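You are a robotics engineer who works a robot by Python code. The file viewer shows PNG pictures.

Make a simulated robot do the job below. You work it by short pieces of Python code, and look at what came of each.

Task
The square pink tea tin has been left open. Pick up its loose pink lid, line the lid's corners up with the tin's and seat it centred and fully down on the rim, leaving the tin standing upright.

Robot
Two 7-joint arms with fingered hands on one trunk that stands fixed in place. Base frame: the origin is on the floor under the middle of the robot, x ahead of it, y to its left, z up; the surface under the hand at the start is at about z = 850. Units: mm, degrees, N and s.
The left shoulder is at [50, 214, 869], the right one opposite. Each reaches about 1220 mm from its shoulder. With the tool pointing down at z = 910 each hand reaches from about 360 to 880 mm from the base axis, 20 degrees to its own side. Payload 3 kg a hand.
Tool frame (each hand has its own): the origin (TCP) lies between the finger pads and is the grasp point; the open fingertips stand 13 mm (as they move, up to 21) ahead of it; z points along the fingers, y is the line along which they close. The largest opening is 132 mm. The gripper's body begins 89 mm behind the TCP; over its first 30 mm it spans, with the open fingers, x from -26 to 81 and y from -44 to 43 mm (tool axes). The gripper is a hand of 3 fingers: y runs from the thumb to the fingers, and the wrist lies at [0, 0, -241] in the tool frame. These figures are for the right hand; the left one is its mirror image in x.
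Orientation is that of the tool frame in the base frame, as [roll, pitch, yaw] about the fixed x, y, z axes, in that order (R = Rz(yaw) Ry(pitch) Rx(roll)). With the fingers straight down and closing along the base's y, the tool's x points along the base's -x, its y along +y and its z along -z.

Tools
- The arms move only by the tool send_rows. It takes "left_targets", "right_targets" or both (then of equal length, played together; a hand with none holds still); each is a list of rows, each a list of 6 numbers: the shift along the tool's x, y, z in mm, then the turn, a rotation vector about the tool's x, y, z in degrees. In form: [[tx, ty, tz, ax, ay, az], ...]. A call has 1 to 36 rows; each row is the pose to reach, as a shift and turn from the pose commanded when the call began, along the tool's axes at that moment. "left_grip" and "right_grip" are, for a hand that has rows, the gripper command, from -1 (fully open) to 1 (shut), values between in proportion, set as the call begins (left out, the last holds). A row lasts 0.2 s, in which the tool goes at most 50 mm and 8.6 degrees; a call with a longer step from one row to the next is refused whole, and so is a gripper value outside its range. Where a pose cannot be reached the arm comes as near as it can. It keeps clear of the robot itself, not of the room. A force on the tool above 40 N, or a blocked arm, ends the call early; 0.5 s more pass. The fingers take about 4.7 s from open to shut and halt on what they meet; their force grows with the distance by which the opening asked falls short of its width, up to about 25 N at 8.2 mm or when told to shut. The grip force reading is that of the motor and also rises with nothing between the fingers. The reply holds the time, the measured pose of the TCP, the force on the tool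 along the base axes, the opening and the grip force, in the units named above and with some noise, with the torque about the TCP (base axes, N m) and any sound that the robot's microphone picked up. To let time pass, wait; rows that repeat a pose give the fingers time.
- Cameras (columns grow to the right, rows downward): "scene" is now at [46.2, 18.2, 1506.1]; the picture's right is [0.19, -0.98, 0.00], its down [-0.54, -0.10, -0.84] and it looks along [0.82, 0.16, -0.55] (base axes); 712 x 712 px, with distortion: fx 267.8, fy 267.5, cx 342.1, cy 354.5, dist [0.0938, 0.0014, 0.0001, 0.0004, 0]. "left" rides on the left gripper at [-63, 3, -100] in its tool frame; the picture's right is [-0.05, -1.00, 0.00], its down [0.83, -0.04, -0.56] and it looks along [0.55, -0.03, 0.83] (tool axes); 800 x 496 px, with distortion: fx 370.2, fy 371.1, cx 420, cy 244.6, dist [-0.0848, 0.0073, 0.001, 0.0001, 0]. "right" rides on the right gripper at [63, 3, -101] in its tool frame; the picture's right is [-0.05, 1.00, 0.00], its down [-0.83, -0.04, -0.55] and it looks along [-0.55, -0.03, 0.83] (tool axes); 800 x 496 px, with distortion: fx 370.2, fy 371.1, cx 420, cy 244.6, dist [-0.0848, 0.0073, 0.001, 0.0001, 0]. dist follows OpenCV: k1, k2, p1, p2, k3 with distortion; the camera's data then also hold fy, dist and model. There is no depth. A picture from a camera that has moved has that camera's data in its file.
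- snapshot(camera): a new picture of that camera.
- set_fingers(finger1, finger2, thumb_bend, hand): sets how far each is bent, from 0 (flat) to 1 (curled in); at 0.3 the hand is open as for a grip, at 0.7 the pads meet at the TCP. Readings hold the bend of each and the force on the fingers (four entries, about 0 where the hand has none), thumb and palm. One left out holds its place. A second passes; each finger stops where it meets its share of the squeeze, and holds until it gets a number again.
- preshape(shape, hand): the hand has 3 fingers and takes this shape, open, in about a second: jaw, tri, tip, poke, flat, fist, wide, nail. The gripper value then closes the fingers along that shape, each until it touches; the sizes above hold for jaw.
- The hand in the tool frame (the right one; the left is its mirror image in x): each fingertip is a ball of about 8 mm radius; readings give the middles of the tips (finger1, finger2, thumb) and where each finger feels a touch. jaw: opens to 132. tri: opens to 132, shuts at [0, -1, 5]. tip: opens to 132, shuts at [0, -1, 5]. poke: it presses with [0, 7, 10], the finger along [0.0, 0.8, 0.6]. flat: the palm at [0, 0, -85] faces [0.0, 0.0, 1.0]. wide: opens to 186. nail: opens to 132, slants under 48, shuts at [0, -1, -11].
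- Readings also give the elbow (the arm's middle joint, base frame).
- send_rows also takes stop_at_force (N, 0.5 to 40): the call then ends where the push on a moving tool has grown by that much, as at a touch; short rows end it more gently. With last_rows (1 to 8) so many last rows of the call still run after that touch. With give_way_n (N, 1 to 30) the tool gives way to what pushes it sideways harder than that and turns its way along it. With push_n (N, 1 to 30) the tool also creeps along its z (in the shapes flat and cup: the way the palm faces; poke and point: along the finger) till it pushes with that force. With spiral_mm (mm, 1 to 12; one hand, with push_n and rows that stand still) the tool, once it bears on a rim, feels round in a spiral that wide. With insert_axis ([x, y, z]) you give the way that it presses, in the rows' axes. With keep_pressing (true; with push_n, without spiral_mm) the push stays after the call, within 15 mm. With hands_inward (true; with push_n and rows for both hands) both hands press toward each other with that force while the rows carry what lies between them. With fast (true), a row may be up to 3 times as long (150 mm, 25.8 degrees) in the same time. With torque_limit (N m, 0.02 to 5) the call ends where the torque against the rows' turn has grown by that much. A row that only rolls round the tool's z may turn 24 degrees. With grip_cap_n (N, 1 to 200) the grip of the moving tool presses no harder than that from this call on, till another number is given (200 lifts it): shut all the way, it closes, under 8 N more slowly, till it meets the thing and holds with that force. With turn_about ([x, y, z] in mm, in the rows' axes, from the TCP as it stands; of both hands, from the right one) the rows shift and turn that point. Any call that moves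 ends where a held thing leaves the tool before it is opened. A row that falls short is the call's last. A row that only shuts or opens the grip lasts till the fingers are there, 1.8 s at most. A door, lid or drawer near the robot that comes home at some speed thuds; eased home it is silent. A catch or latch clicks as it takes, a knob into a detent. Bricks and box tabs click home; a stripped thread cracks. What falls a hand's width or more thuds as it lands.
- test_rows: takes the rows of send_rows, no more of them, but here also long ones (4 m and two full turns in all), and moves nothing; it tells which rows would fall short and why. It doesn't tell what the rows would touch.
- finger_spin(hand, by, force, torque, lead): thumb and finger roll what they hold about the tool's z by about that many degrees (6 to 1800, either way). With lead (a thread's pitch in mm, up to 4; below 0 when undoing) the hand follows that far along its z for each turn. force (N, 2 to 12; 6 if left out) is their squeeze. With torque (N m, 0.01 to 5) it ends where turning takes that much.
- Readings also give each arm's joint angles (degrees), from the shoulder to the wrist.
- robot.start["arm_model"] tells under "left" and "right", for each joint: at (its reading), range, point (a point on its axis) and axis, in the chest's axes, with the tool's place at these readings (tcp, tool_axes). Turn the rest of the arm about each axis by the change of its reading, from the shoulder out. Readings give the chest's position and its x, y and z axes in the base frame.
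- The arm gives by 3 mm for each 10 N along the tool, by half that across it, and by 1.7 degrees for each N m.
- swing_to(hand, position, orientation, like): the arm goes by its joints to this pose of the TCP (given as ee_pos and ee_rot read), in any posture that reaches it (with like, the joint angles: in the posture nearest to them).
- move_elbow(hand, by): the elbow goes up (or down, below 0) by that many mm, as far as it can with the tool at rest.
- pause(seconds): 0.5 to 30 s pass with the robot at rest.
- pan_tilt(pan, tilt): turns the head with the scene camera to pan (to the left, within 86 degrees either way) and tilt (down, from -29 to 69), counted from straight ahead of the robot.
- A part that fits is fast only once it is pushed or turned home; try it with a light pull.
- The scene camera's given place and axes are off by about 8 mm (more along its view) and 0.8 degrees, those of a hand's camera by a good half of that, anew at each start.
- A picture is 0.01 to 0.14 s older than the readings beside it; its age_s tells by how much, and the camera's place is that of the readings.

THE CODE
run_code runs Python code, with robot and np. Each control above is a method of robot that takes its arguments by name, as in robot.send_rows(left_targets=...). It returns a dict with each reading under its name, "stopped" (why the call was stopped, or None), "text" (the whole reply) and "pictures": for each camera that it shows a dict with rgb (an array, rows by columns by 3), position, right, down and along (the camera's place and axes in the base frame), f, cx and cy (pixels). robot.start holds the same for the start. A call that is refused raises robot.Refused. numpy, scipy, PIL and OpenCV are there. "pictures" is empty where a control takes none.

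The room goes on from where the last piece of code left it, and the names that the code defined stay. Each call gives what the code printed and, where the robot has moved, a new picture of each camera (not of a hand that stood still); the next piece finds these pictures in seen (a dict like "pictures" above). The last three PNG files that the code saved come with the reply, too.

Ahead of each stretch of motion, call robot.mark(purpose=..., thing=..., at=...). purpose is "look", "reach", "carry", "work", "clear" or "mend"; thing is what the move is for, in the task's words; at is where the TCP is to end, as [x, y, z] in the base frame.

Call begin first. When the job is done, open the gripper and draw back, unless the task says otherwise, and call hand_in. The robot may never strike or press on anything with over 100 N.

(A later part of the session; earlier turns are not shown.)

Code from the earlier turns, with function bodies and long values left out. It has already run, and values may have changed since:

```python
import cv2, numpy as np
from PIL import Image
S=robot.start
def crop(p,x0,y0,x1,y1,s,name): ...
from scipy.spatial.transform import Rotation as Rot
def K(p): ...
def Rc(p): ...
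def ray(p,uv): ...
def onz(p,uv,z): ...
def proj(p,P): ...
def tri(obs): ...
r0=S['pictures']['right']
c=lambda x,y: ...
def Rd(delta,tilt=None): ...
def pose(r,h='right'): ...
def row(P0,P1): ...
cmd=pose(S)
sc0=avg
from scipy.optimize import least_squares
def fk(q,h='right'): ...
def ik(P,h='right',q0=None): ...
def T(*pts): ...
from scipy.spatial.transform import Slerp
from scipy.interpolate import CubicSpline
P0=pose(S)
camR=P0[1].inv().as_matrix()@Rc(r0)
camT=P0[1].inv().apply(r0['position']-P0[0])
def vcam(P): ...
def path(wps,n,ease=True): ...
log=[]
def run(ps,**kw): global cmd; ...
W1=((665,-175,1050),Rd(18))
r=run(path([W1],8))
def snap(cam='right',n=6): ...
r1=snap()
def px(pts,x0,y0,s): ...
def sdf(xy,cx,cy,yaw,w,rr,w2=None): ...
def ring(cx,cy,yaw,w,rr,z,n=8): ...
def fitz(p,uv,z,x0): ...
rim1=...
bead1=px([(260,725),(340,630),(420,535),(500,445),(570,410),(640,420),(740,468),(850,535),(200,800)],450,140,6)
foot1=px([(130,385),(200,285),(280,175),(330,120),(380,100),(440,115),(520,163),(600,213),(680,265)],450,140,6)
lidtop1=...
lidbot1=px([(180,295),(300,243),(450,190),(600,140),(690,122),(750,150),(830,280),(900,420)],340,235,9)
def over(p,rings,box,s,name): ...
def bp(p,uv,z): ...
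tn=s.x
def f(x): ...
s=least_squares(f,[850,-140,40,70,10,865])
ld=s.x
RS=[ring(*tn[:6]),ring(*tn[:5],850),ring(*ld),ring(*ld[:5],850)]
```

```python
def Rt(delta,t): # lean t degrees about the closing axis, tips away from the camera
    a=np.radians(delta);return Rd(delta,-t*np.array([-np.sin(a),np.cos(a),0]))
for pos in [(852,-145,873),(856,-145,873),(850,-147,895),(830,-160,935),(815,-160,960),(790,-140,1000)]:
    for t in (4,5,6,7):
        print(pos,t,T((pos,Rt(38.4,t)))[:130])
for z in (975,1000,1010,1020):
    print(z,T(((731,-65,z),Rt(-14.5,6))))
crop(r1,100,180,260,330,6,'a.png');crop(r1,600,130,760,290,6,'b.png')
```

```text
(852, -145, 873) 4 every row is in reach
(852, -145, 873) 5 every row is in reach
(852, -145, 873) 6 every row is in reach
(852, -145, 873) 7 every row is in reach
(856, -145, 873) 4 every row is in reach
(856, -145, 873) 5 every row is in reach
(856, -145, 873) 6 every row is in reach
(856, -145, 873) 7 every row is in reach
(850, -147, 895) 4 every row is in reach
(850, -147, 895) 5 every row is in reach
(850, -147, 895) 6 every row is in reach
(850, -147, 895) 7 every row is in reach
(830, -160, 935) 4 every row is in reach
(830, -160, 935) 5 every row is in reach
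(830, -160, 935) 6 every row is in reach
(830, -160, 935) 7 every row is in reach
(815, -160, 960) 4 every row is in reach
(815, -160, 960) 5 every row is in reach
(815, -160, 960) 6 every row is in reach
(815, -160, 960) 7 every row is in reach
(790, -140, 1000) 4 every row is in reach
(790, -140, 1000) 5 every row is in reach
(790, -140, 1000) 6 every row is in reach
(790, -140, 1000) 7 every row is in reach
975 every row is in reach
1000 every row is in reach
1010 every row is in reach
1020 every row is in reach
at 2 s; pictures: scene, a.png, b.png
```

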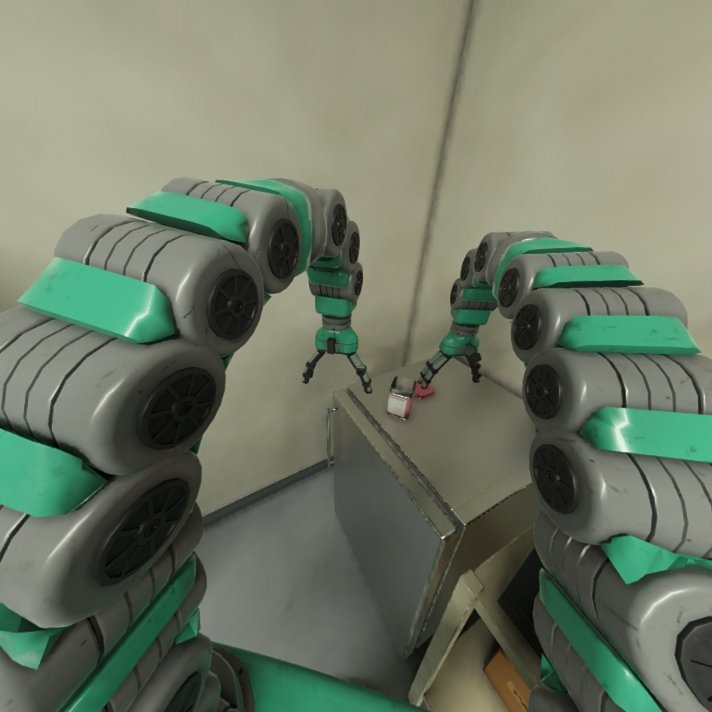

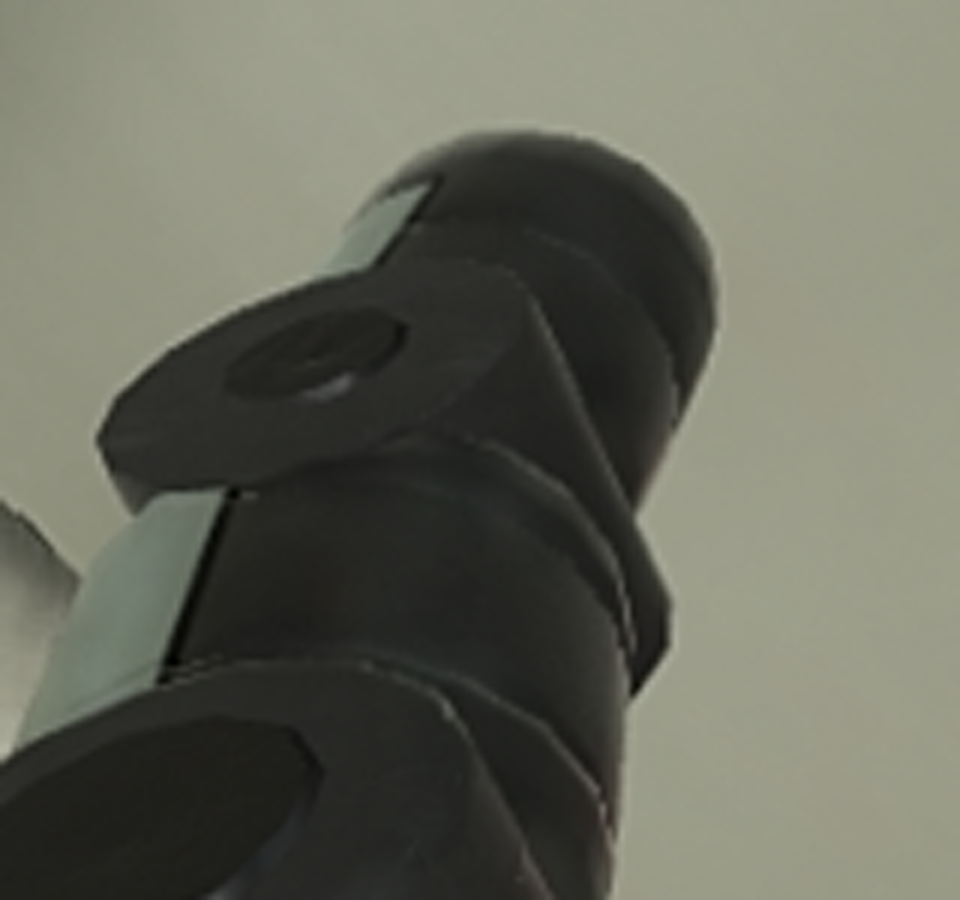

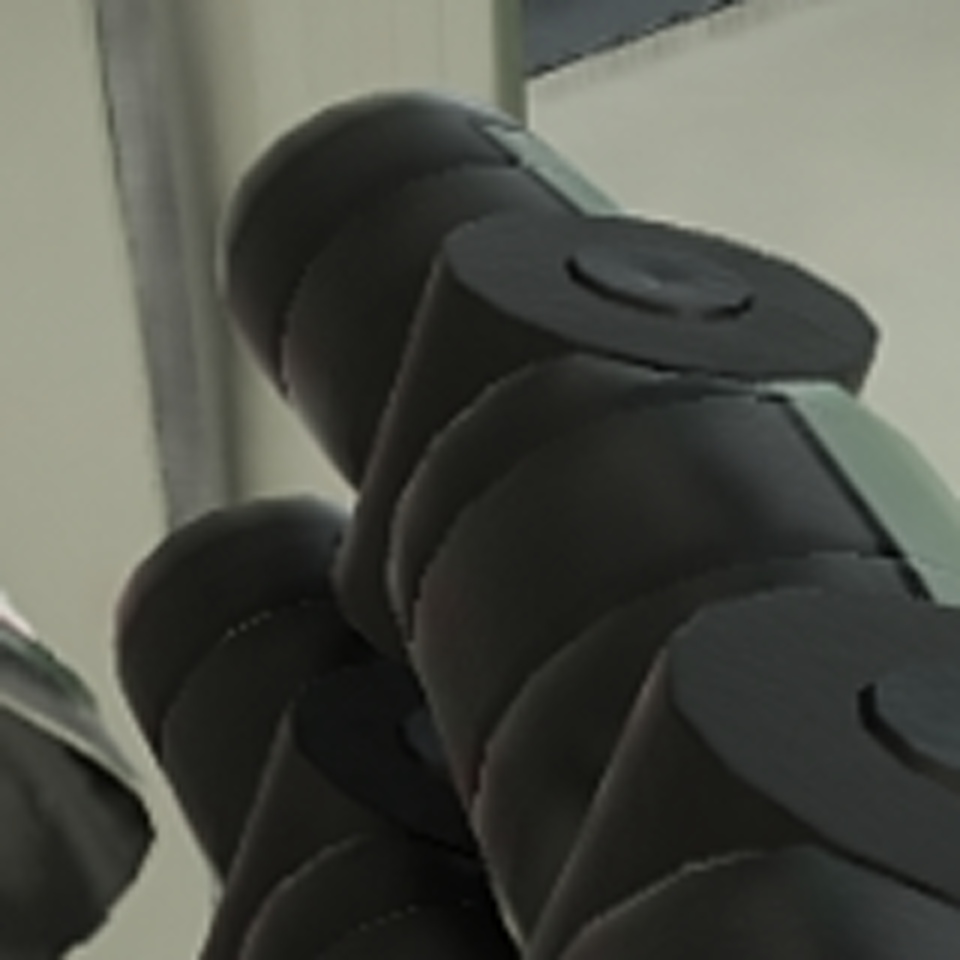

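```python
rd1=log[-1]
tipsil1=[px([(285,392),(245,330),(222,270),(230,205),(275,145),(340,103),(410,88),(470,100)],600,130,6),
 px([(130,710),(115,650),(125,590),(170,535),(230,503),(290,495),(335,505)],600,130,6),
 px([(370,198),(430,150),(500,128),(580,137),(650,175),(700,235),(719,300),(708,360)],100,180,6)]
W2=((836,-158,928),Rt(38.4,5))
ps=path([((775,-178,998),Rt(32,3)),W2],10)
hand=np.array([(x,y,z) for x in(-22,0,22) for y,z in[(82,13),(82,0),(60,20),(75,-30),(60,-60),(50,-90)]]+[(81,y,-89) for y in(-44,0,43)])
for p in ps:
    H=p[0]+p[1].apply(hand);d=np.hypot(np.maximum(sdf(H,*tn[:5]),0),np.maximum(H[:,2]-965,0));print(p[0],round(d.min()))
    assert d.min()>10
robot.mark(purpose='reach',thing='pink lid',at=[836,-158,928])
r=run(ps,right_grip=-0.58);rd2=r
r2=snap()
```

```text
[ 675.5 -176.  1046.3] 67
[ 693.  -177.5 1040.1] 59
[ 715.4 -179.1 1031.4] 50
[ 740.1 -180.  1020. ] 38
[ 764.6 -179.2 1005.7] 24
[ 786.4 -176.   988.1] 10
[ 804.5 -170.9  969. ] 1
Traceback (most recent call last):
  File "code9", line 11, in <module>
    assert d.min()>10
           ^^^^^^^^^^
AssertionError
at 2 s; pictures: none, as the robot has not moved
```

```python
W2=((842,-160,928),Rt(38.4,5))
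ps=path([((795,-186,995),Rt(33,4)),W2],10)
for p in ps:
    H=p[0]+p[1].apply(hand);d=np.hypot(np.maximum(sdf(H,*tn[:5]),0),np.maximum(H[:,2]-965,0));print(p[0],round(d.min()))
    assert d.min()>10
t=T(*ps);print(t);assert t.startswith('every')
robot.mark(purpose='reach',thing='pink lid',at=[842,-160,928])
r=run(ps,right_grip=-0.58);rd2=r
r2=snap()
```

```text
[ 676.7 -177.2 1047. ] 68
[ 696.1 -180.8 1041.8] 62
[ 720.8 -184.8 1034.4] 54
[ 747.8 -187.9 1024.3] 44
[ 774.1 -188.6 1010.7] 34
[ 796.7 -185.6  993.4] 18
[ 814.2 -178.9  973.2] 13
[ 827.3 -171.   953.5] 14
[ 836.6 -164.2  937.6] 15
[ 842. -160.  928.] 17
every row is in reach
stopped: stopped in row 7 (right hand): the arm was blocked (upper arm on something outside); the commanded pose is now the measured one
t: 3.9
right_ee_pos: [775.5, -185.5, 1010.7]
right_ee_rot: [179.6, 3.0, -149.8]
right_force: [0.7, 0.5, -0.7]
right_moment: [-0.01, 0.01, 0.0]
right_width: 101.2
right_grasp_force: 0.0
right_shape: jaw
right_bend: [0.39, 0.39, 0.4]
right_finger forces: [0.0, 0.1, 0.0, 0.0, 0.0, 0.0]
right_fingertips: [[11.6, 59.5, 5.6], [-11.4, 60.3, 4.3], [0.1, -62.1, 3.6]]
right_joint angles: [-1.2, 18.4, -0.1, 5.5, 1.8, 33.5, -118.4]
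right_elbow: [511.5, -200.3, 1307.7]
right joints allow a turn about the tool's z of: [300.0, -50.0]
the right upper arm leant on something, up to 94 N
hardest press of base, trunk or arm so far: 72 N
stops so far: 1
stopped in row 7 (right hand): the arm was blocked (upper arm on something outside); the commanded pose is now the measured one
pos sd [0. 0. 0.]
at 4 s; hardest press of base, trunk or arm so far: 72 N; pictures: scene, right
```

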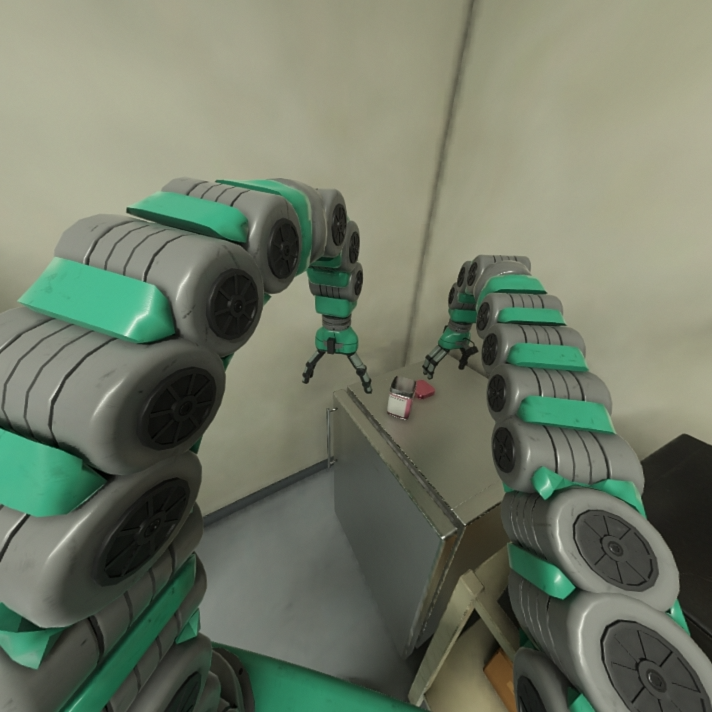

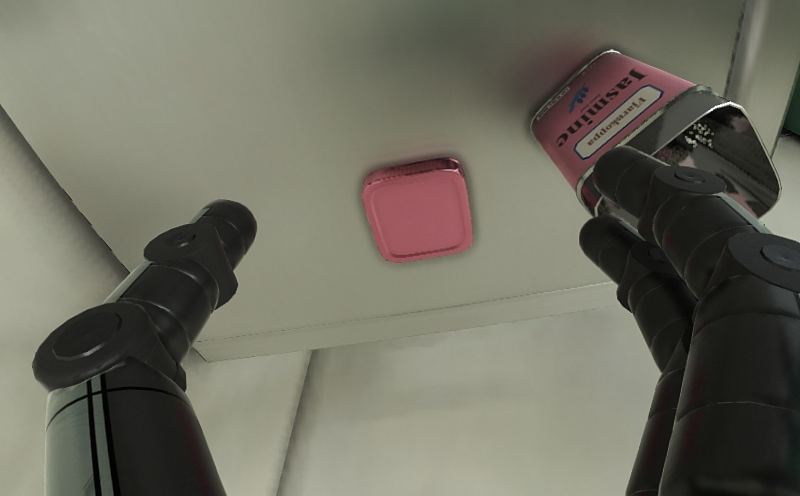

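```python
sc2=snap('scene')
def cropg(p,x0,y0,x1,y1,s,name,g=0.6):
    im=(255*(p['rgb'][y0:y1,x0:x1]/255.)**g).astype(np.uint8)
    Image.fromarray(cv2.resize(im,None,fx=s,fy=s,interpolation=cv2.INTER_CUBIC)).save(name)
cropg(sc0,380,400,712,712,3.5,'a.png');cropg(sc2,380,400,712,712,3.5,'b.png');cropg(r0,0,0,420,280,3,'c.png')
print(tri([(sc0,(622,464)),(r0,(162,192))]))
for z in (850,900,950,1000,1050,1100): print(z,onz(sc0,(470,580),z),onz(sc0,(622,464),z),onz(sc2,(683,434),z))
```

```text
pos sd [0. 0. 0.]
(array([ 641.8, -603.4,  877.6]), [array([10.2, -0.8]), array([19.6, -5.8])])
850 [ 312.1 -177.8  850. ] [ 659.2 -605.8  850. ] [ 810.9 -819.9  850. ]
900 [ 291.8 -162.9  900. ] [ 612.5 -558.2  900. ] [ 752.6 -756.   900. ]
950 [ 271.6 -147.9  950. ] [ 565.7 -510.7  950. ] [ 694.3 -692.1  950. ]
1000 [ 251.3 -133.  1000. ] [ 519.  -463.1 1000. ] [ 636.  -628.2 1000. ]
1050 [ 231. -118. 1050.] [ 472.3 -415.6 1050. ] [ 577.7 -564.3 1050. ]
1100 [ 210.8 -103.1 1100. ] [ 425.6 -368.  1100. ] [ 519.5 -500.4 1100. ]
at 4 s; hardest press of base, trunk or arm so far: 72 N; pictures: a.png, b.png, c.png
```

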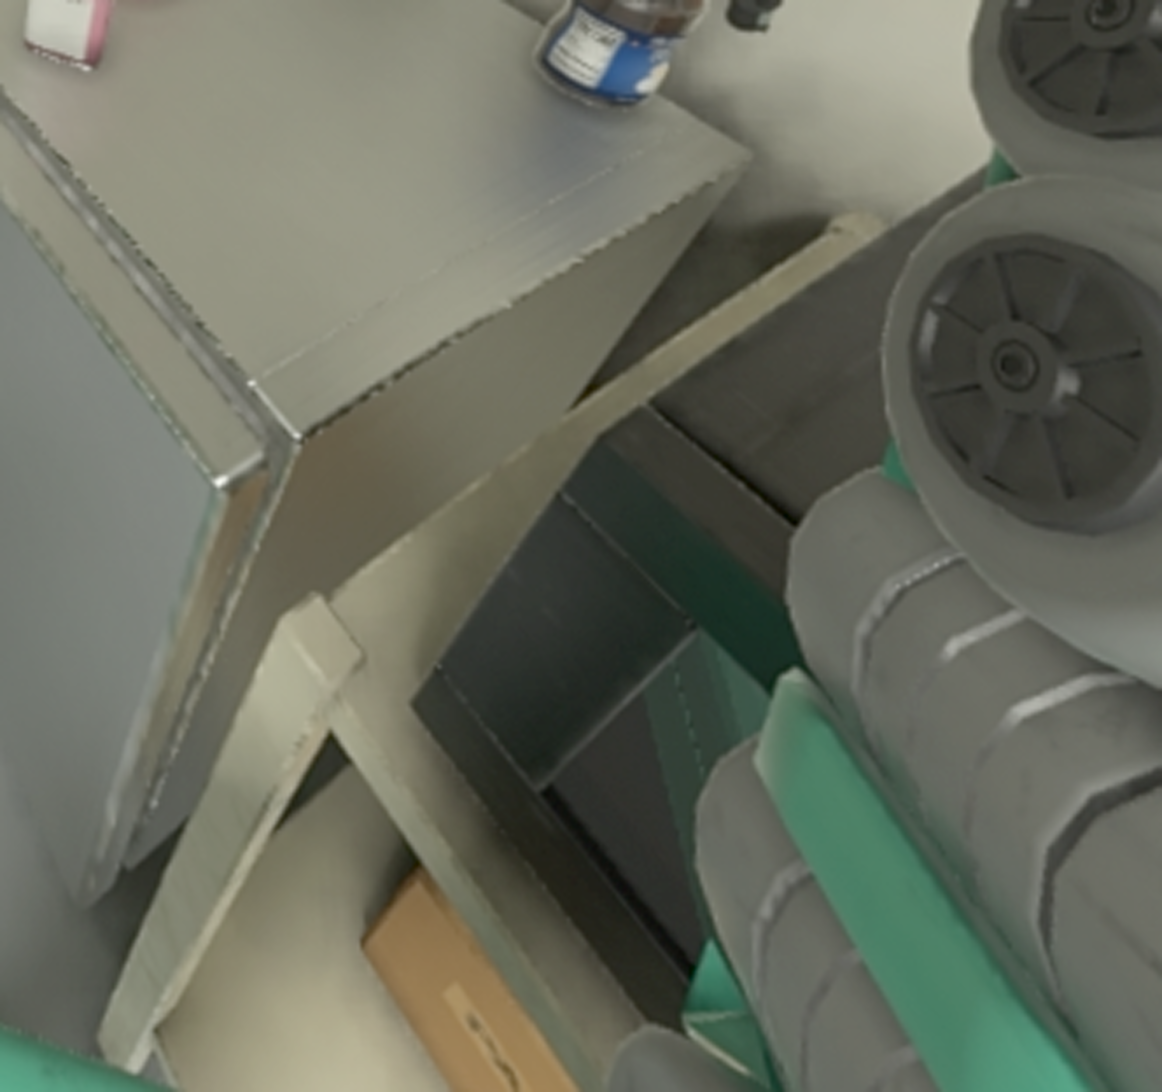

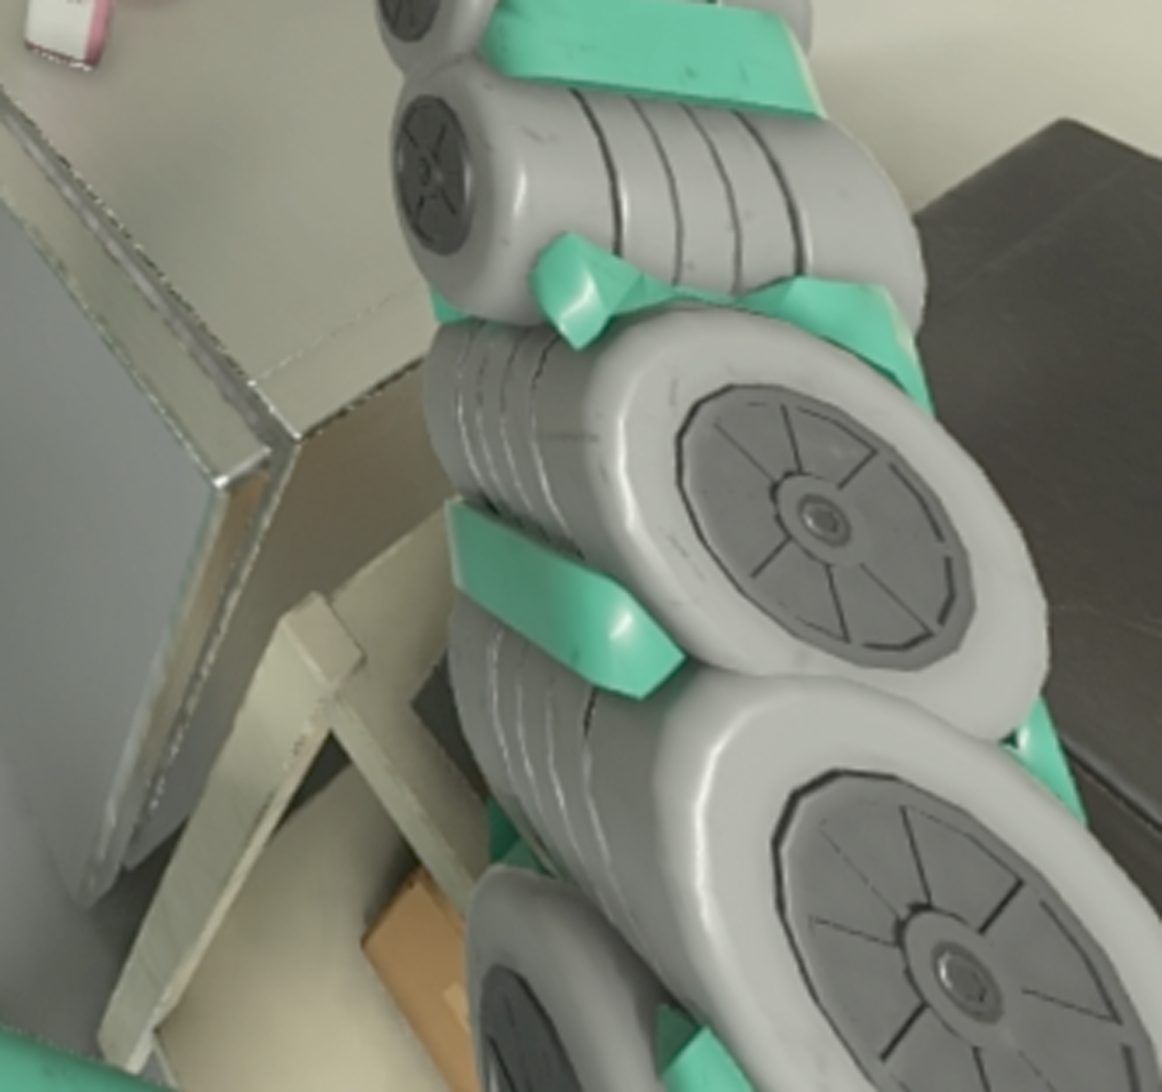

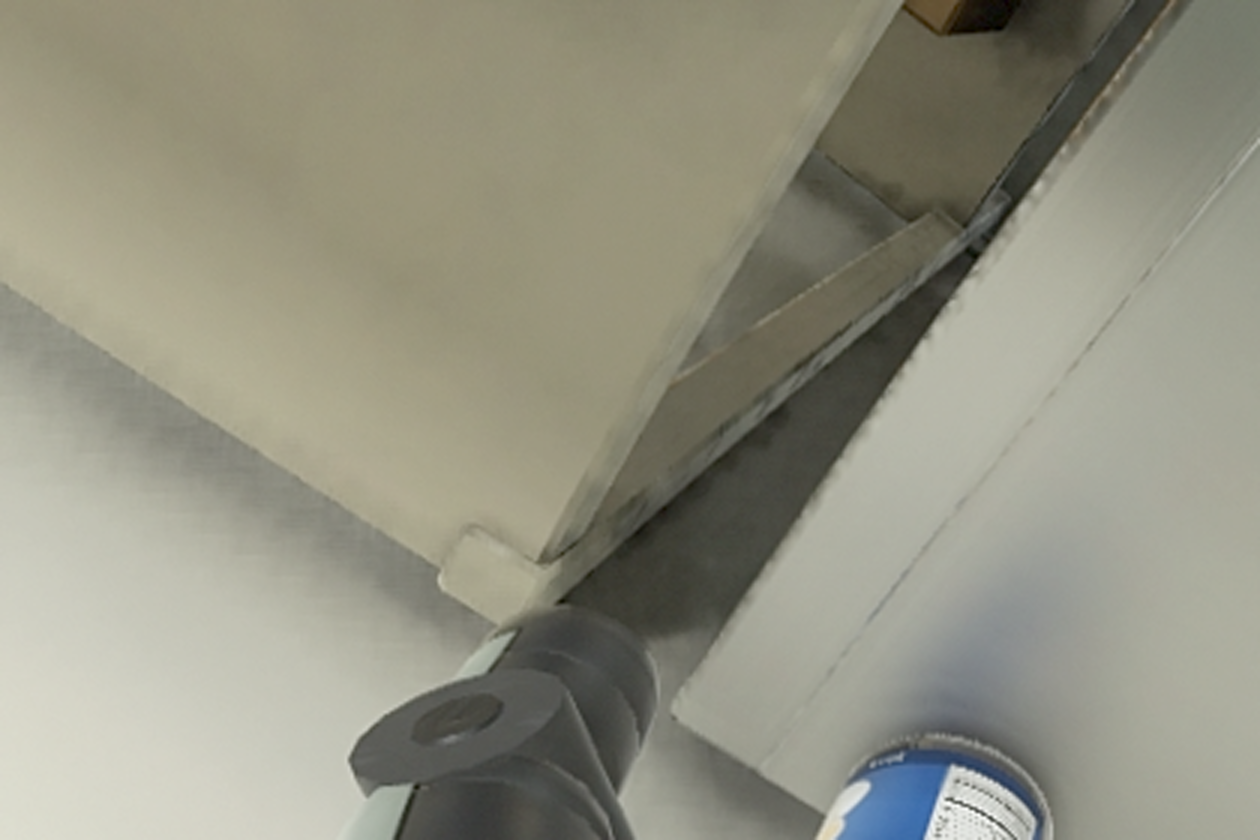

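```python
b=onz(sc0,(498,602),875);print('mw bottom',b)
for z in (1100,1120,1140,1160): print(z,onz(sc0,(551,525),z),onz(sc2,(684,434),z))
print('wall',onz(sc0,(205,527),0),onz(sc0,(330,467),0),'fridge',[onz(sc0,u,850) for u in[(333,393),(449,353),(596,444),(443,539)]])
cmdL=pose(S,'left')
Rv=((640,-255,1020),Rt(58,18))
print(ik(Rv,q0=np.array(rd1['right_joint angles'])),T(Rv))
def TL(*pts):
    t=robot.test_rows(left_targets=[[0]*6]+[row(cmdL,p) for p in pts],right_targets=[row(cmd,Rv)]*(len(pts)+1))['text'];return t.split('\n')[0]
for t in (10,12,14,16,18,20):
    print(t,TL(((760,-100,1020),Rt(-40,t)),((852,-145,876),Rt(-51.6,t))))
```

```text
mw bottom [ 282.8 -209.2  875. ]
1100 [ 297.3 -220.8 1100. ] [ 519.8 -501.9 1100. ]
1120 [ 284.9 -209.1 1120. ] [ 496.5 -476.3 1120. ]
1140 [ 272.5 -197.3 1140. ] [ 473.2 -450.6 1140. ]
1160 [ 260.2 -185.5 1160. ] [ 449.8 -425.  1160. ]
wall [626.2 830.8   0. ] [1048.5  284.3    0. ] fridge [array([776. , 190.2, 850. ]), array([1138.1, -261. ,  850. ]), array([ 715.8, -582. ,  850. ]), array([ 369.5, -138.8,  850. ])]
(array([  -2.6,    9.7,   13.3,   17.2,   -6.4,   24.4, -158.8]), np.float64(0.0014943595286845694)) every row is in reach
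10 left hand would fall short: row 3 (row 3: the arm can't take that pose from this posture; short by 88.0 mm and 6.0 degrees; no clear posture reaches the last pose from here; it does with the tool turned by [-12.0, -9.0, 0.0] degrees about the base axes)
12 left hand would fall short: row 3 (row 3: the arm can't take that pose from this posture; short by 65.0 mm and 4.0 degrees; no clear posture reaches the last pose from here; it does with the tool turned by [-12.0, -9.0, 0.0] degrees about the base axes)
14 left hand would fall short: row 3 (row 3: the arm can't take that pose from this posture; short by 46.0 mm and 3.0 degrees; no clear posture reaches the last pose from here; it does with the tool turned by [-12.0, -9.0, 0.0] degrees about the base axes)
16 left hand would fall short: row 3 (row 3: the arm can't take that pose from this posture; short by 23.0 mm and 1.0 degrees; no clear posture reaches the last pose from here; it does with the tool turned by [-12.0, -9.0, 0.0] degrees about the base axes)
18 left hand would fall short: row 3 (row 3: the arm can't take that pose from this posture; short by 6.0 mm and 0.0 degrees; another posture of the arm reaches the last pose)
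20 every row is in reach
at 4 s; hardest press of base, trunk or arm so far: 72 N; pictures: scene
```

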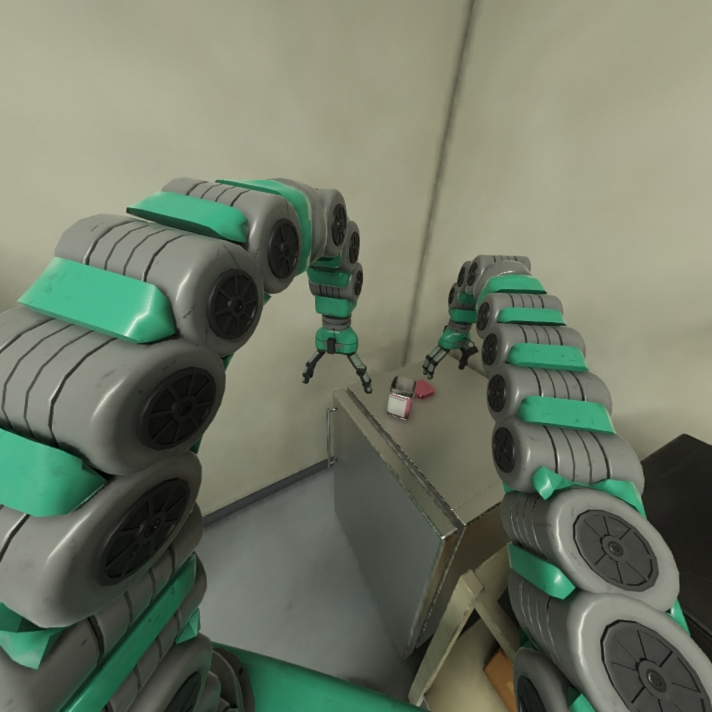

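```python
crop(r2,350,145,490,275,8,'a.png');crop(r2,520,35,795,235,5,'b.png')
for p,rd in((r1,rd1),):
    P=pose(rd);tips=P[0]+P[1].apply(np.array([[12,74,5],[-12,74,5],[0,-75,4]]))
    for t,sil in zip(tips,tipsil1):
        print(np.array([np.linalg.norm(np.cross(t-p['position'],ray(p,u))) for u in sil]))
```

```text
[ 3.2  2.5  5.   7.6  9.9 11.9 13.3 13.9]
[ 2.9  5.   7.5 10.1 12.1 13.4 14. ]
[14.7 14.4 13.7 12.2 10.3  8.2  6.4  5.2]
at 4 s; hardest press of base, trunk or arm so far: 72 N; pictures: a.png, b.png
```

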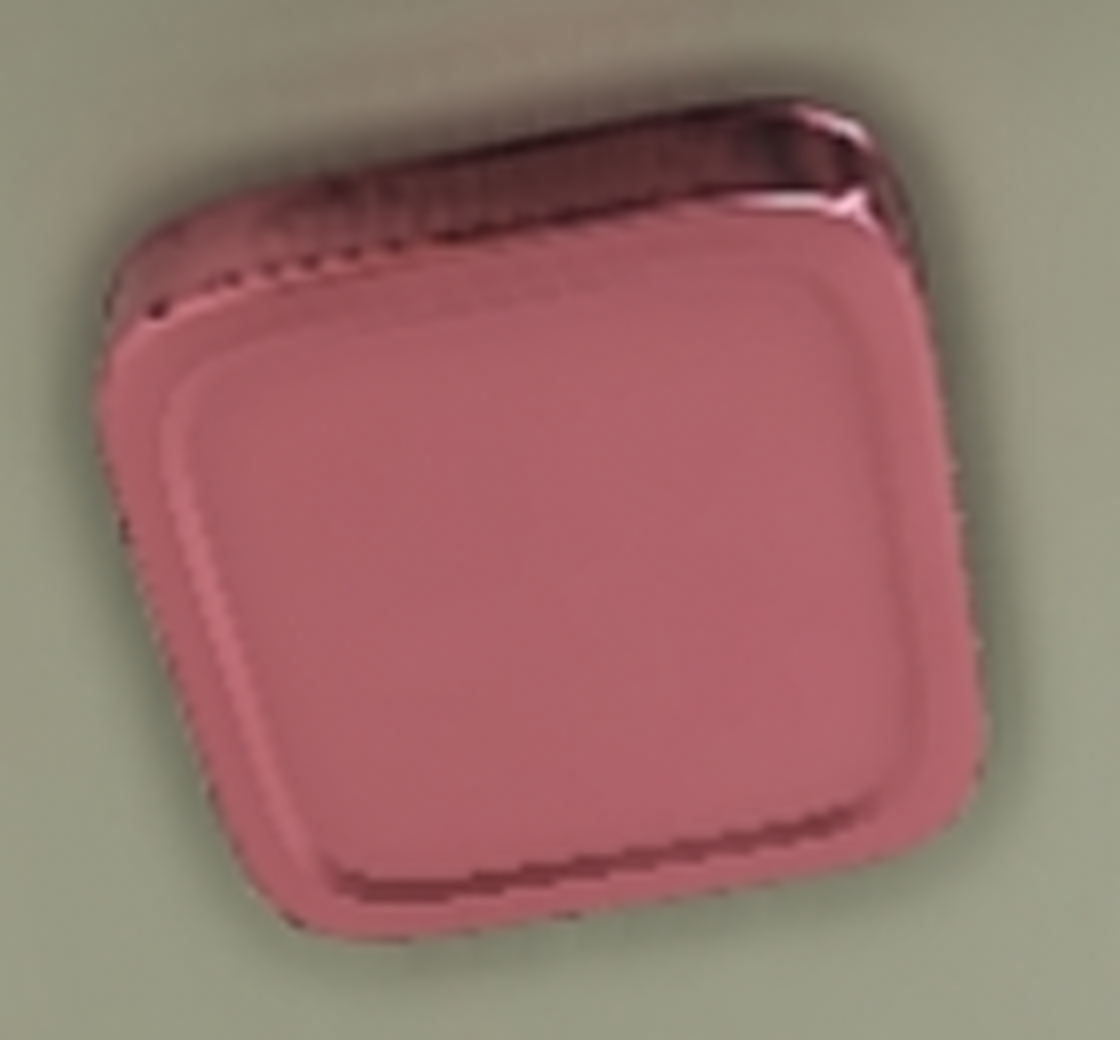

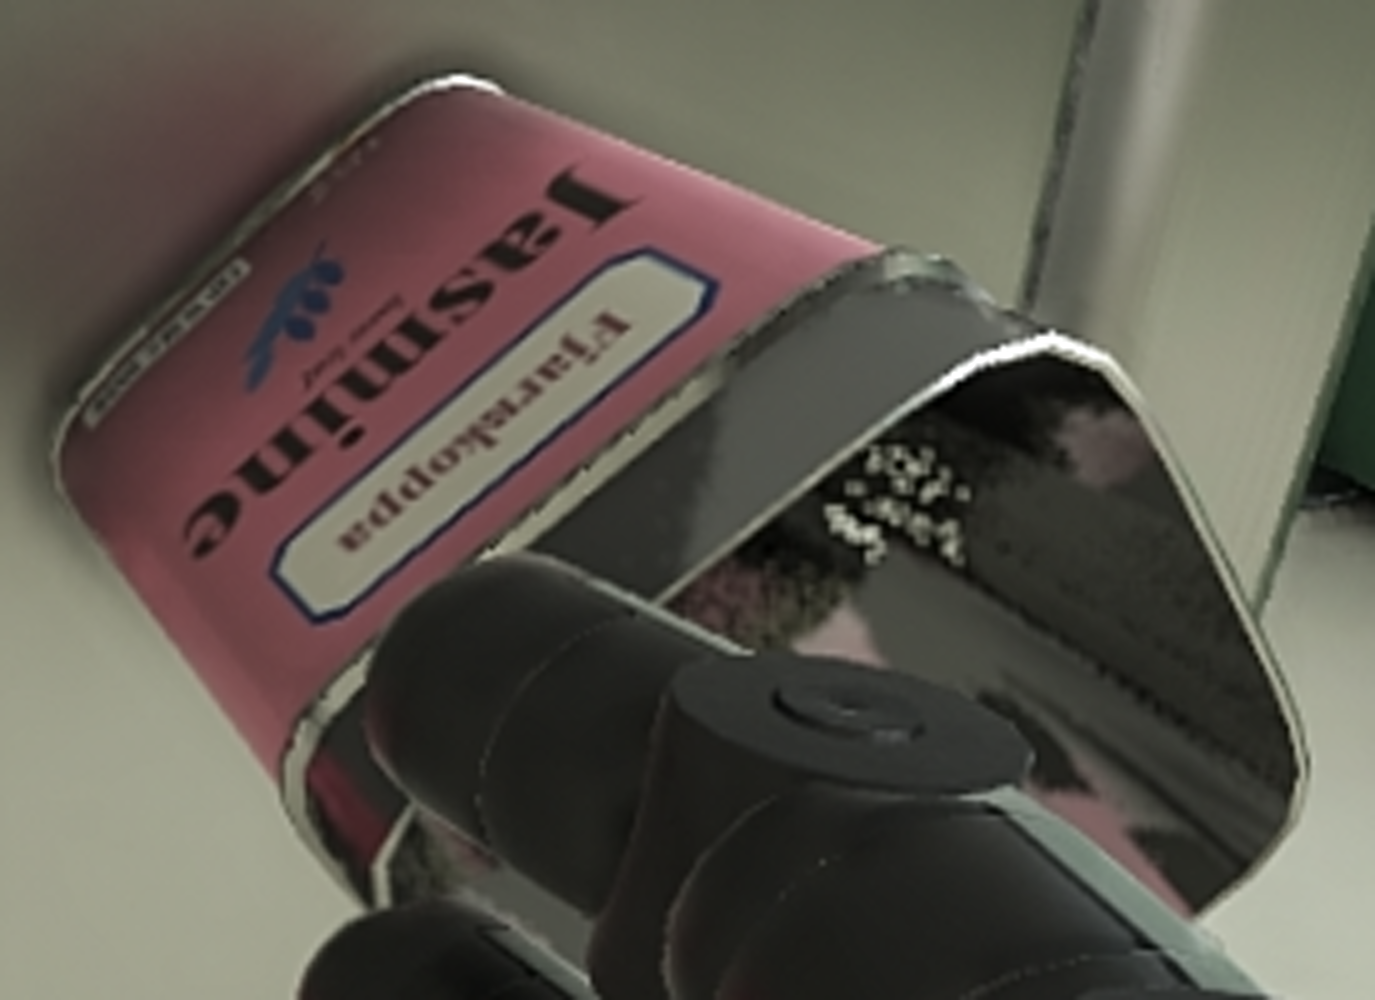

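```python
lidtop2=px([(300,268),(450,238),(600,212),(720,195),(800,198),(865,215),(912,280),(940,400),(960,520),(977,640),(986,745),(960,815),(890,856),(760,882),(570,916),(400,941),(320,933),(255,890),(205,775),(160,640),(122,520),(99,410),(112,350),(160,315)],350,145,8)
lidbot2=px([(130,250),(200,205),(330,175),(480,148),(630,120),(770,98),(840,108),(885,160)],350,145,8)
rim2=px([(700,560),(790,488),(880,418),(965,357),(1050,334),(1110,358),(1165,430),(1225,550),(1290,690),(1309,770),(1285,840),(1220,905),(385,840),(372,880)],520,35,5)
bead2=px([(545,515),(640,440),(720,375),(830,295),(900,267),(340,695),(295,765)],520,35,5)
foot2=px([(455,78),(410,95),(350,135),(280,200),(140,333),(80,400),(57,455)],520,35,5)
foot0=px([(515,245),(545,190),(585,148),(650,148),(720,157),(775,168)],580,100,4)
bead0=px([(770,485),(810,410),(850,345)],580,100,4)
# label corners seen in several views
pts_obs=[{'r0':px([(747,312)],580,100,4)[0],'r1':px([(410,365)],450,140,6)[0],'r2':px([(648,250)],520,35,5)[0]},
{'r0':px([(799,340)],580,100,4)[0],'r1':px([(437,415)],450,140,6)[0],'r2':px([(716,286)],520,35,5)[0]},
{'r1':px([(183,660)],450,140,6)[0],'r2':px([(272,574)],520,35,5)[0]},
{'r1':px([(200,718)],450,140,6)[0],'r2':px([(314,622)],520,35,5)[0]}]
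def corr(p,P,e,n=np.zeros(6)):
    # e: mount error in tool axes (mm,deg); n: pose noise in base axes about the TCP
    Rn=Rot.from_rotvec(n[3:],degrees=True)
    pos=P[0]+n[:3]+Rn.apply(p['position']-P[0]+P[1].apply(e[:3]))
    R=(Rn*Rot.from_rotvec(P[1].apply(e[3:]),degrees=True)).as_matrix()@Rc(p)
    q=dict(p);q.update(position=pos,right=R[:,0],down=R[:,1],along=R[:,2]);return q
def rays(p,uv):
    n=cv2.undistortPointsIter(np.array(uv,float)[:,None],K(p),np.array(p['dist'],float),None,None,(3,100,1e-9))[:,0]
    d=np.c_[n,np.ones(len(n))]@Rc(p).T;return d/np.linalg.norm(d,axis=1)[:,None]
def bp(p,uv,z):
    d=rays(p,uv);o=np.array(p['position']);return o+d*((z-o[2])/d[:,2])[:,None]
def rres(p,uv,z,*sh):
    a=sdf(bp(p,uv,z),*sh);gx=sdf(bp(p,uv+[.3,0],z),*sh)-a;gy=sdf(bp(p,uv+[0,.3],z),*sh)-a
    return a/(np.hypot(gx,gy)/.3)
V={'r0':(r0,pose(S)),'r1':(r1,pose(rd1)),'r2':(r2,pose(rd2))}
def f(x,usetips=1):
    e=x[:6];tx,ty,tyaw,tw,tr,zt,zb,z0,lx,ly,lyaw,lw,lr,lz,rad,db,df=x[6:23];N=x[23:41].reshape(3,6);X=x[41:].reshape(-1,3)
    C={k:corr(*V[k],e,N[i]) for i,k in enumerate(V)}
    o=[e[:3]/5,e[3:]/.5,N[:,:3].ravel()/.5,N[:,3:].ravel()/.12,[(rad-8)/.5,(db-1.5)/1,(df-2)/1]]
    for k,uv in(('r1',rim1),('r2',rim2)):o.append(rres(C[k],uv,zt,tx,ty,tyaw,tw,tr)/.6)
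    for k,uv in(('r0',bead0),('r1',bead1),('r2',bead2)):o.append(rres(C[k],uv,zb,tx,ty,tyaw,tw+db,tr+db/2)/.8)
    for k,uv in(('r0',foot0),('r1',foot1),('r2',foot2)):o.append(rres(C[k],uv,z0+2,tx,ty,tyaw,tw+df,tr+df/2)/.8)
    for k,uv in(('r1',lidtop1),('r2',lidtop2)):o.append(rres(C[k],uv,lz,lx,ly,lyaw,lw,lr)/.6)
    for k,uv in(('r1',lidbot1),('r2',lidbot2)):o.append(rres(C[k],uv,z0+.5,lx,ly,lyaw,lw+1,lr+.5)/.6)
    for Xi,ob in zip(X,pts_obs):
        for k,uv in ob.items():o.append((proj(C[k],Xi)[0]-uv)/.6)
    P=V['r1'][1];c=corr(r1,P,e);tips=P[0]+P[1].apply(np.array([[12.3,74.2,4.8],[-12.3,74.2,4.8],[0,-75,3.9]]))
    for t,sil in zip(tips,tipsil1):o.append(usetips*(np.linalg.norm(np.cross(t-c['position'],rays(c,sil)),axis=1)-rad)/.6)
    return np.concatenate(o)
X0=np.array([tri([(V[k][0],uv) for k,uv in ob.items()])[0] for ob in pts_obs])
x0=np.r_[np.zeros(6),tn,850,ld,8,1.5,2,np.zeros(18),X0.ravel()]
np.set_printoptions(precision=2,suppress=True,linewidth=150)
for ut in(0,1):
    s=least_squares(f,x0,args=(ut,));sd=np.sqrt(np.diag(np.linalg.inv(s.jac.T@s.jac)))
    print('rms',np.std(s.fun),'\ne',s.x[:6],sd[:6],'\ntin',s.x[6:14],sd[6:14],'\nlid',s.x[14:23],sd[14:23]);print(s.fun[-23:]*.6)
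BA=s.x.copy();eR=BA[:6]
```

```text
rms 0.7321704489992985 
e [-4.13 -1.73  0.83 -0.06 -0.12  0.59] [2.6  2.52 4.93 0.15 0.17 0.31] 
tin [735.75 -68.09 -15.05  72.59  13.71 966.71 949.45 854.28] [2.46 2.32 0.4  0.56 0.37 5.19 5.26 5.55] 
lid [ 853.47 -147.82   37.86   75.12   14.59  873.1     8.      2.44    1.44] [3.06 2.93 0.45 0.66 0.51 5.49 0.5  0.6  0.58]
[ 0. -0. -0. -0. -0. -0. -0.  0. -0. -0. -0. -0.  0.  0.  0.  0.  0.  0.  0. -0. -0. -0. -0.]
rms 0.8054174850826932 
e [-6.45 -1.32  5.21 -0.04 -0.2  -0.05] [0.35 0.44 0.57 0.13 0.16 0.13] 
tin [736.39 -65.72 -14.39  72.66  13.7  962.26 944.92 849.53] [0.68 0.9  0.28 0.45 0.36 1.15 1.36 1.89] 
lid [ 855.48 -144.16   38.51   75.34   14.63  868.36    8.64    2.38    1.24] [1.4  0.75 0.35 0.57 0.51 1.81 0.23 0.6  0.57]
[ 0.41 -0.13  0.09  0.08 -0.36 -0.66 -0.91 -1.31 -0.55 -0.21  0.22  0.37  0.51  0.54  0.36  0.81  0.57  0.42  0.1  -0.11 -0.01  0.28  0.43]
at 4 s; hardest press of base, trunk or arm so far: 72 N; pictures: none, as the robot has not moved
```

```python
tn=BA[6:13].copy();ld=BA[14:20].copy()
Rv=((625,-192,1020),Rt(48,18))
ps=path([((715,-186,1030),Rt(36,6)),Rv],9)
q=np.array(rd2['right_joint angles'])
for p in ps:
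    q,e=ik(p,q0=q);print(p[0],q,round(e,1))
print(proj(vcam(Rv),[(736,-66,850),(736,-66,962),(736,-66,1000),(855,-144,860)]))
t=T(*ps);print(t);assert t.startswith('every')
robot.mark(purpose='mend',thing='right arm away from the microwave',at=[625,-192,1020])
rd3=run(ps,right_grip=-1)
r3=snap()
```

```text
[ 767.14 -185.47 1014.13] [  -1.47   18.18   -0.04    2.94    2.18   36.97 -118.65] 0.0
[ 752.89 -185.44 1019.72] [  -1.28   16.5    -0.07    5.82    2.53   34.61 -120.31] 0.0
[ 734.32 -185.56 1025.87] [  -1.18   14.88    0.01    8.49    2.89   32.41 -122.53] 0.0
[ 712.97 -186.07 1030.26] [  -1.19   13.37    0.31   11.03    3.18   30.22 -125.32] 0.0
[ 690.41 -187.13 1031.04] [  -1.46   11.89    1.6    13.75    3.59   27.44 -130.13] 0.0
[ 668.45 -188.56 1028.86] [  -1.73   10.74    3.19   16.05    3.48   24.97 -134.96] 0.0
[ 648.97 -190.04 1025.35] [  -1.92    9.89    4.86   17.87    2.98   22.93 -139.29] 0.0
[ 633.87 -191.27 1022.04] [  -1.99    9.31    6.3    19.17    2.34   21.46 -142.65] 0.0
[ 625. -192. 1020.] [  -1.98    9.01    7.2    19.89    1.87   20.64 -144.61] 0.0
[[424.63 210.36]
 [428.11 315.92]
 [429.66 363.76]
 [286.66 239.15]]
every row is in reach
stopped: stopped in row 1 (right hand): the arm was blocked (upper arm on something outside); the commanded pose is now the measured one
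t: 4.5
right_ee_pos: [775.0, -187.2, 1011.7]
right_ee_rot: [179.7, 3.0, -149.8]
right_force: [0.0, -0.6, -0.3]
right_moment: [-0.02, 0.02, -0.04]
right_width: 126.9
right_grasp_force: 0.0
right_shape: jaw
right_bend: [0.3, 0.3, 0.32]
right_finger forces: [0.0, 0.0, 0.0, 0.0, 0.1, 0.1]
right_fingertips: [[11.8, 74.4, 5.4], [-12.4, 73.8, 4.7], [-0.2, -71.6, 5.2]]
right_joint angles: [-1.1, 18.4, -0.2, 5.5, 1.8, 33.5, -118.4]
right_elbow: [512.9, -203.1, 1307.4]
right joints allow a turn about the tool's z of: [300.0, -50.0]
the right upper arm leant on something, up to 45 N
hardest press of base, trunk or arm so far: 72 N
stops so far: 2
stopped in row 1 (right hand): the arm was blocked (upper arm on something outside); the commanded pose is now the measured one
pos sd [0. 0. 0.]
at 5 s; hardest press of base, trunk or arm so far: 72 N; pictures: scene, right
```

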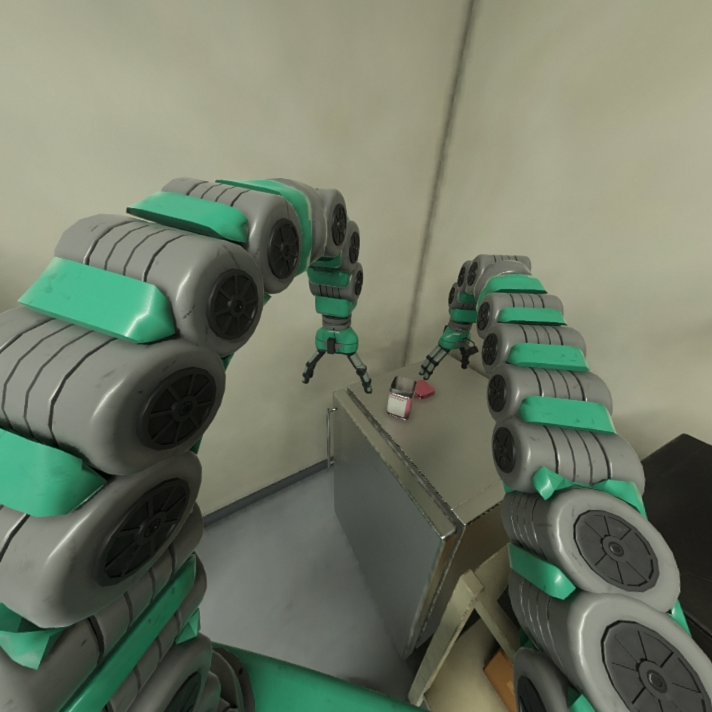

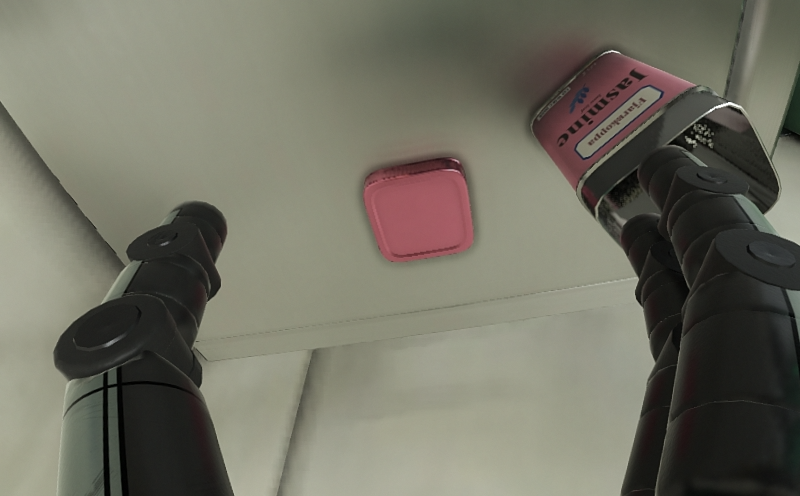

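```python
r2b,rd2b=r3,rd3
ps=path([((715,-178,1034),Rt(34,6)),Rv],7,ease=False)
q=np.array(rd2['right_joint angles'])
for p in [cmd]+ps:
    q,e=ik(p,q0=q);print(p[0],q,round(e,1))
t=T(*ps);print(t);assert t.startswith('every')
robot.mark(purpose='mend',thing='right arm away from the microwave',at=[625,-192,1020])
rd3=run(ps,right_grip=-1)
r3=snap()
```

```text
[ 775.  -187.2 1011.7] [  -2.4    19.53    0.56    0.46    1.26   39.   -118.18] 0.4
[ 754.41 -182.82 1021.44] [  -2.41   16.62    0.48    5.5     1.63   34.92 -119.39] 0.0
[ 733.66 -179.41 1029.54] [  -2.52   14.77    0.52    8.49    1.99   32.48 -120.73] 0.0
[ 712.59 -177.96 1034.33] [  -2.63   13.26    0.76   11.      2.29   30.31 -122.63] 0.0
[ 691.09 -179.07 1034.8 ] [  -2.87   11.83    1.97   13.62    2.63   27.61 -127.55] 0.0
[ 669.25 -182.24 1031.8 ] [  -3.06   10.67    3.61   15.93    2.4    25.1  -132.84] 0.0
[ 647.18 -186.77 1026.48] [  -3.13    9.73    5.66   17.99    1.55   22.78 -138.32] 0.0
[ 625. -192. 1020.] [  -3.      8.94    8.05   19.84    0.11   20.68 -143.83] 0.0
every row is in reach
stopped: None
t: 6.4
right_ee_pos: [625.6, -192.5, 1020.4]
right_ee_rot: [-179.6, 18.0, -131.8]
right_force: [-0.1, 0.1, 0.6]
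right_moment: [-0.01, 0.02, 0.02]
right_width: 131.9
right_grasp_force: 0.2
right_shape: jaw
right_bend: [0.3, 0.3, 0.3]
right_finger forces: [0.0, 0.0, 0.0, 0.0, 0.0, 0.1]
right_fingertips: [[11.8, 74.4, 5.4], [-12.4, 73.8, 4.7], [-0.9, -74.7, 4.0]]
right_joint angles: [-1.9, 6.3, 7.5, 22.5, -0.2, 19.7, -142.5]
right_elbow: [341.3, -272.3, 1405.3]
right joints allow a turn about the tool's z of: [340.0, -40.0]
the right upper arm leant on something, up to 24 N
hardest press of base, trunk or arm so far: 72 N
stops so far: 2
pos sd [0. 0. 0.]
at 6 s; hardest press of base, trunk or arm so far: 72 N; pictures: scene, right
```

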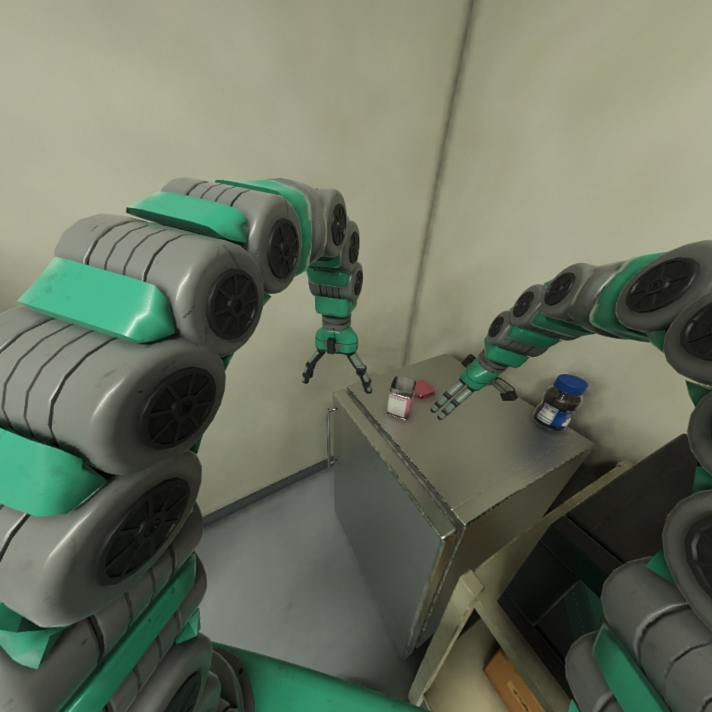

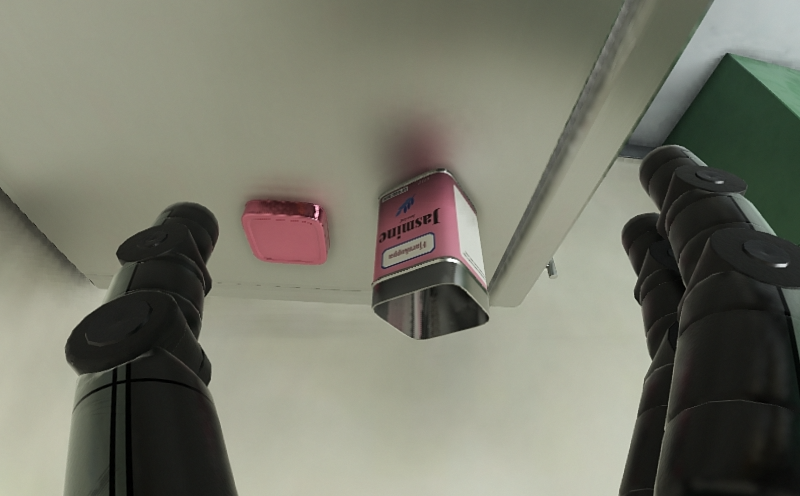

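```python
cmdR=cmd
c3=corr(r3,pose(rd3),eR)
RS=[ring(*tn[:6]),ring(*tn[:5],850),ring(*ld),ring(*ld[:5],850)]
over(c3,RS,(230,155,500,350),5,'a.png')
crop(r3,360,155,500,350,7,'b.png');crop(r3,230,185,340,275,10,'c.png')
cmd=pose(S,'left')
def T(*pts):
    t=robot.test_rows(left_targets=[row(cmd,p) for p in pts])['text'];return t.split('\n')[0]
def run(ps,**kw):
    global cmd
    r=robot.send_rows(left_targets=[row(cmd,p) for p in ps],**kw)
    cmd=(np.array(ps[-1][0],float),ps[-1][1]) if not r['stopped'] else pose(r,'left')
    log.append(r)
    print('stopped:',r['stopped']);print('\n'.join(l for l in r['text'].split('\n') if not l.startswith(('right','chest','head'))))
    return r
def Rg(delta,a,b=0):
    d=np.radians(delta);return Rot.from_rotvec(b*np.array([np.cos(d),np.sin(d),0]),degrees=True)*Rt(delta,a)
print(Rg(-51.5,18,2).apply([0,0,1]))
for a,b in [(18,0),(19,0),(20,0),(21,0),(17,2),(18,2),(19,2),(17,3),(18,3)]:
    R=Rg(-51.5,a,b);g=np.array([855.5,-144.2,862])-R.apply([0,0,4.5])
    print(a,b,g,T(((790,-105,1020),Rt(-45,18)),((845,-135,950),Rt(-51.5,21)),(g+[0,0,20],R),(g,R))[:220])
```

```text
[ 0.22 -0.22 -0.95]
18 0 [ 854.63 -143.11  866.28] left hand would fall short: row 3 (row 3: the arm can't take that pose from this posture; short by 11.0 mm and 0.0 degrees; another posture of the arm reaches the last pose)
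19 0 [ 854.59 -143.05  866.25] every row is in reach
20 0 [ 854.54 -143.    866.23] every row is in reach
21 0 [ 854.5  -142.94  866.2 ] every row is in reach
17 2 [ 854.56 -143.26  866.3 ] left hand would fall short: row 3 (row 3: the arm can't take that pose from this posture; short by 11.0 mm and 1.0 degrees; another posture of the arm reaches the last pose)
18 2 [ 854.52 -143.2   866.28] every row is in reach
19 2 [ 854.47 -143.15  866.25] every row is in reach
17 3 [ 854.5  -143.31  866.3 ] every row is in reach
18 3 [ 854.46 -143.25  866.27] every row is in reach
at 6 s; hardest press of base, trunk or arm so far: 72 N; pictures: scene, a.png, b.png, c.png
```

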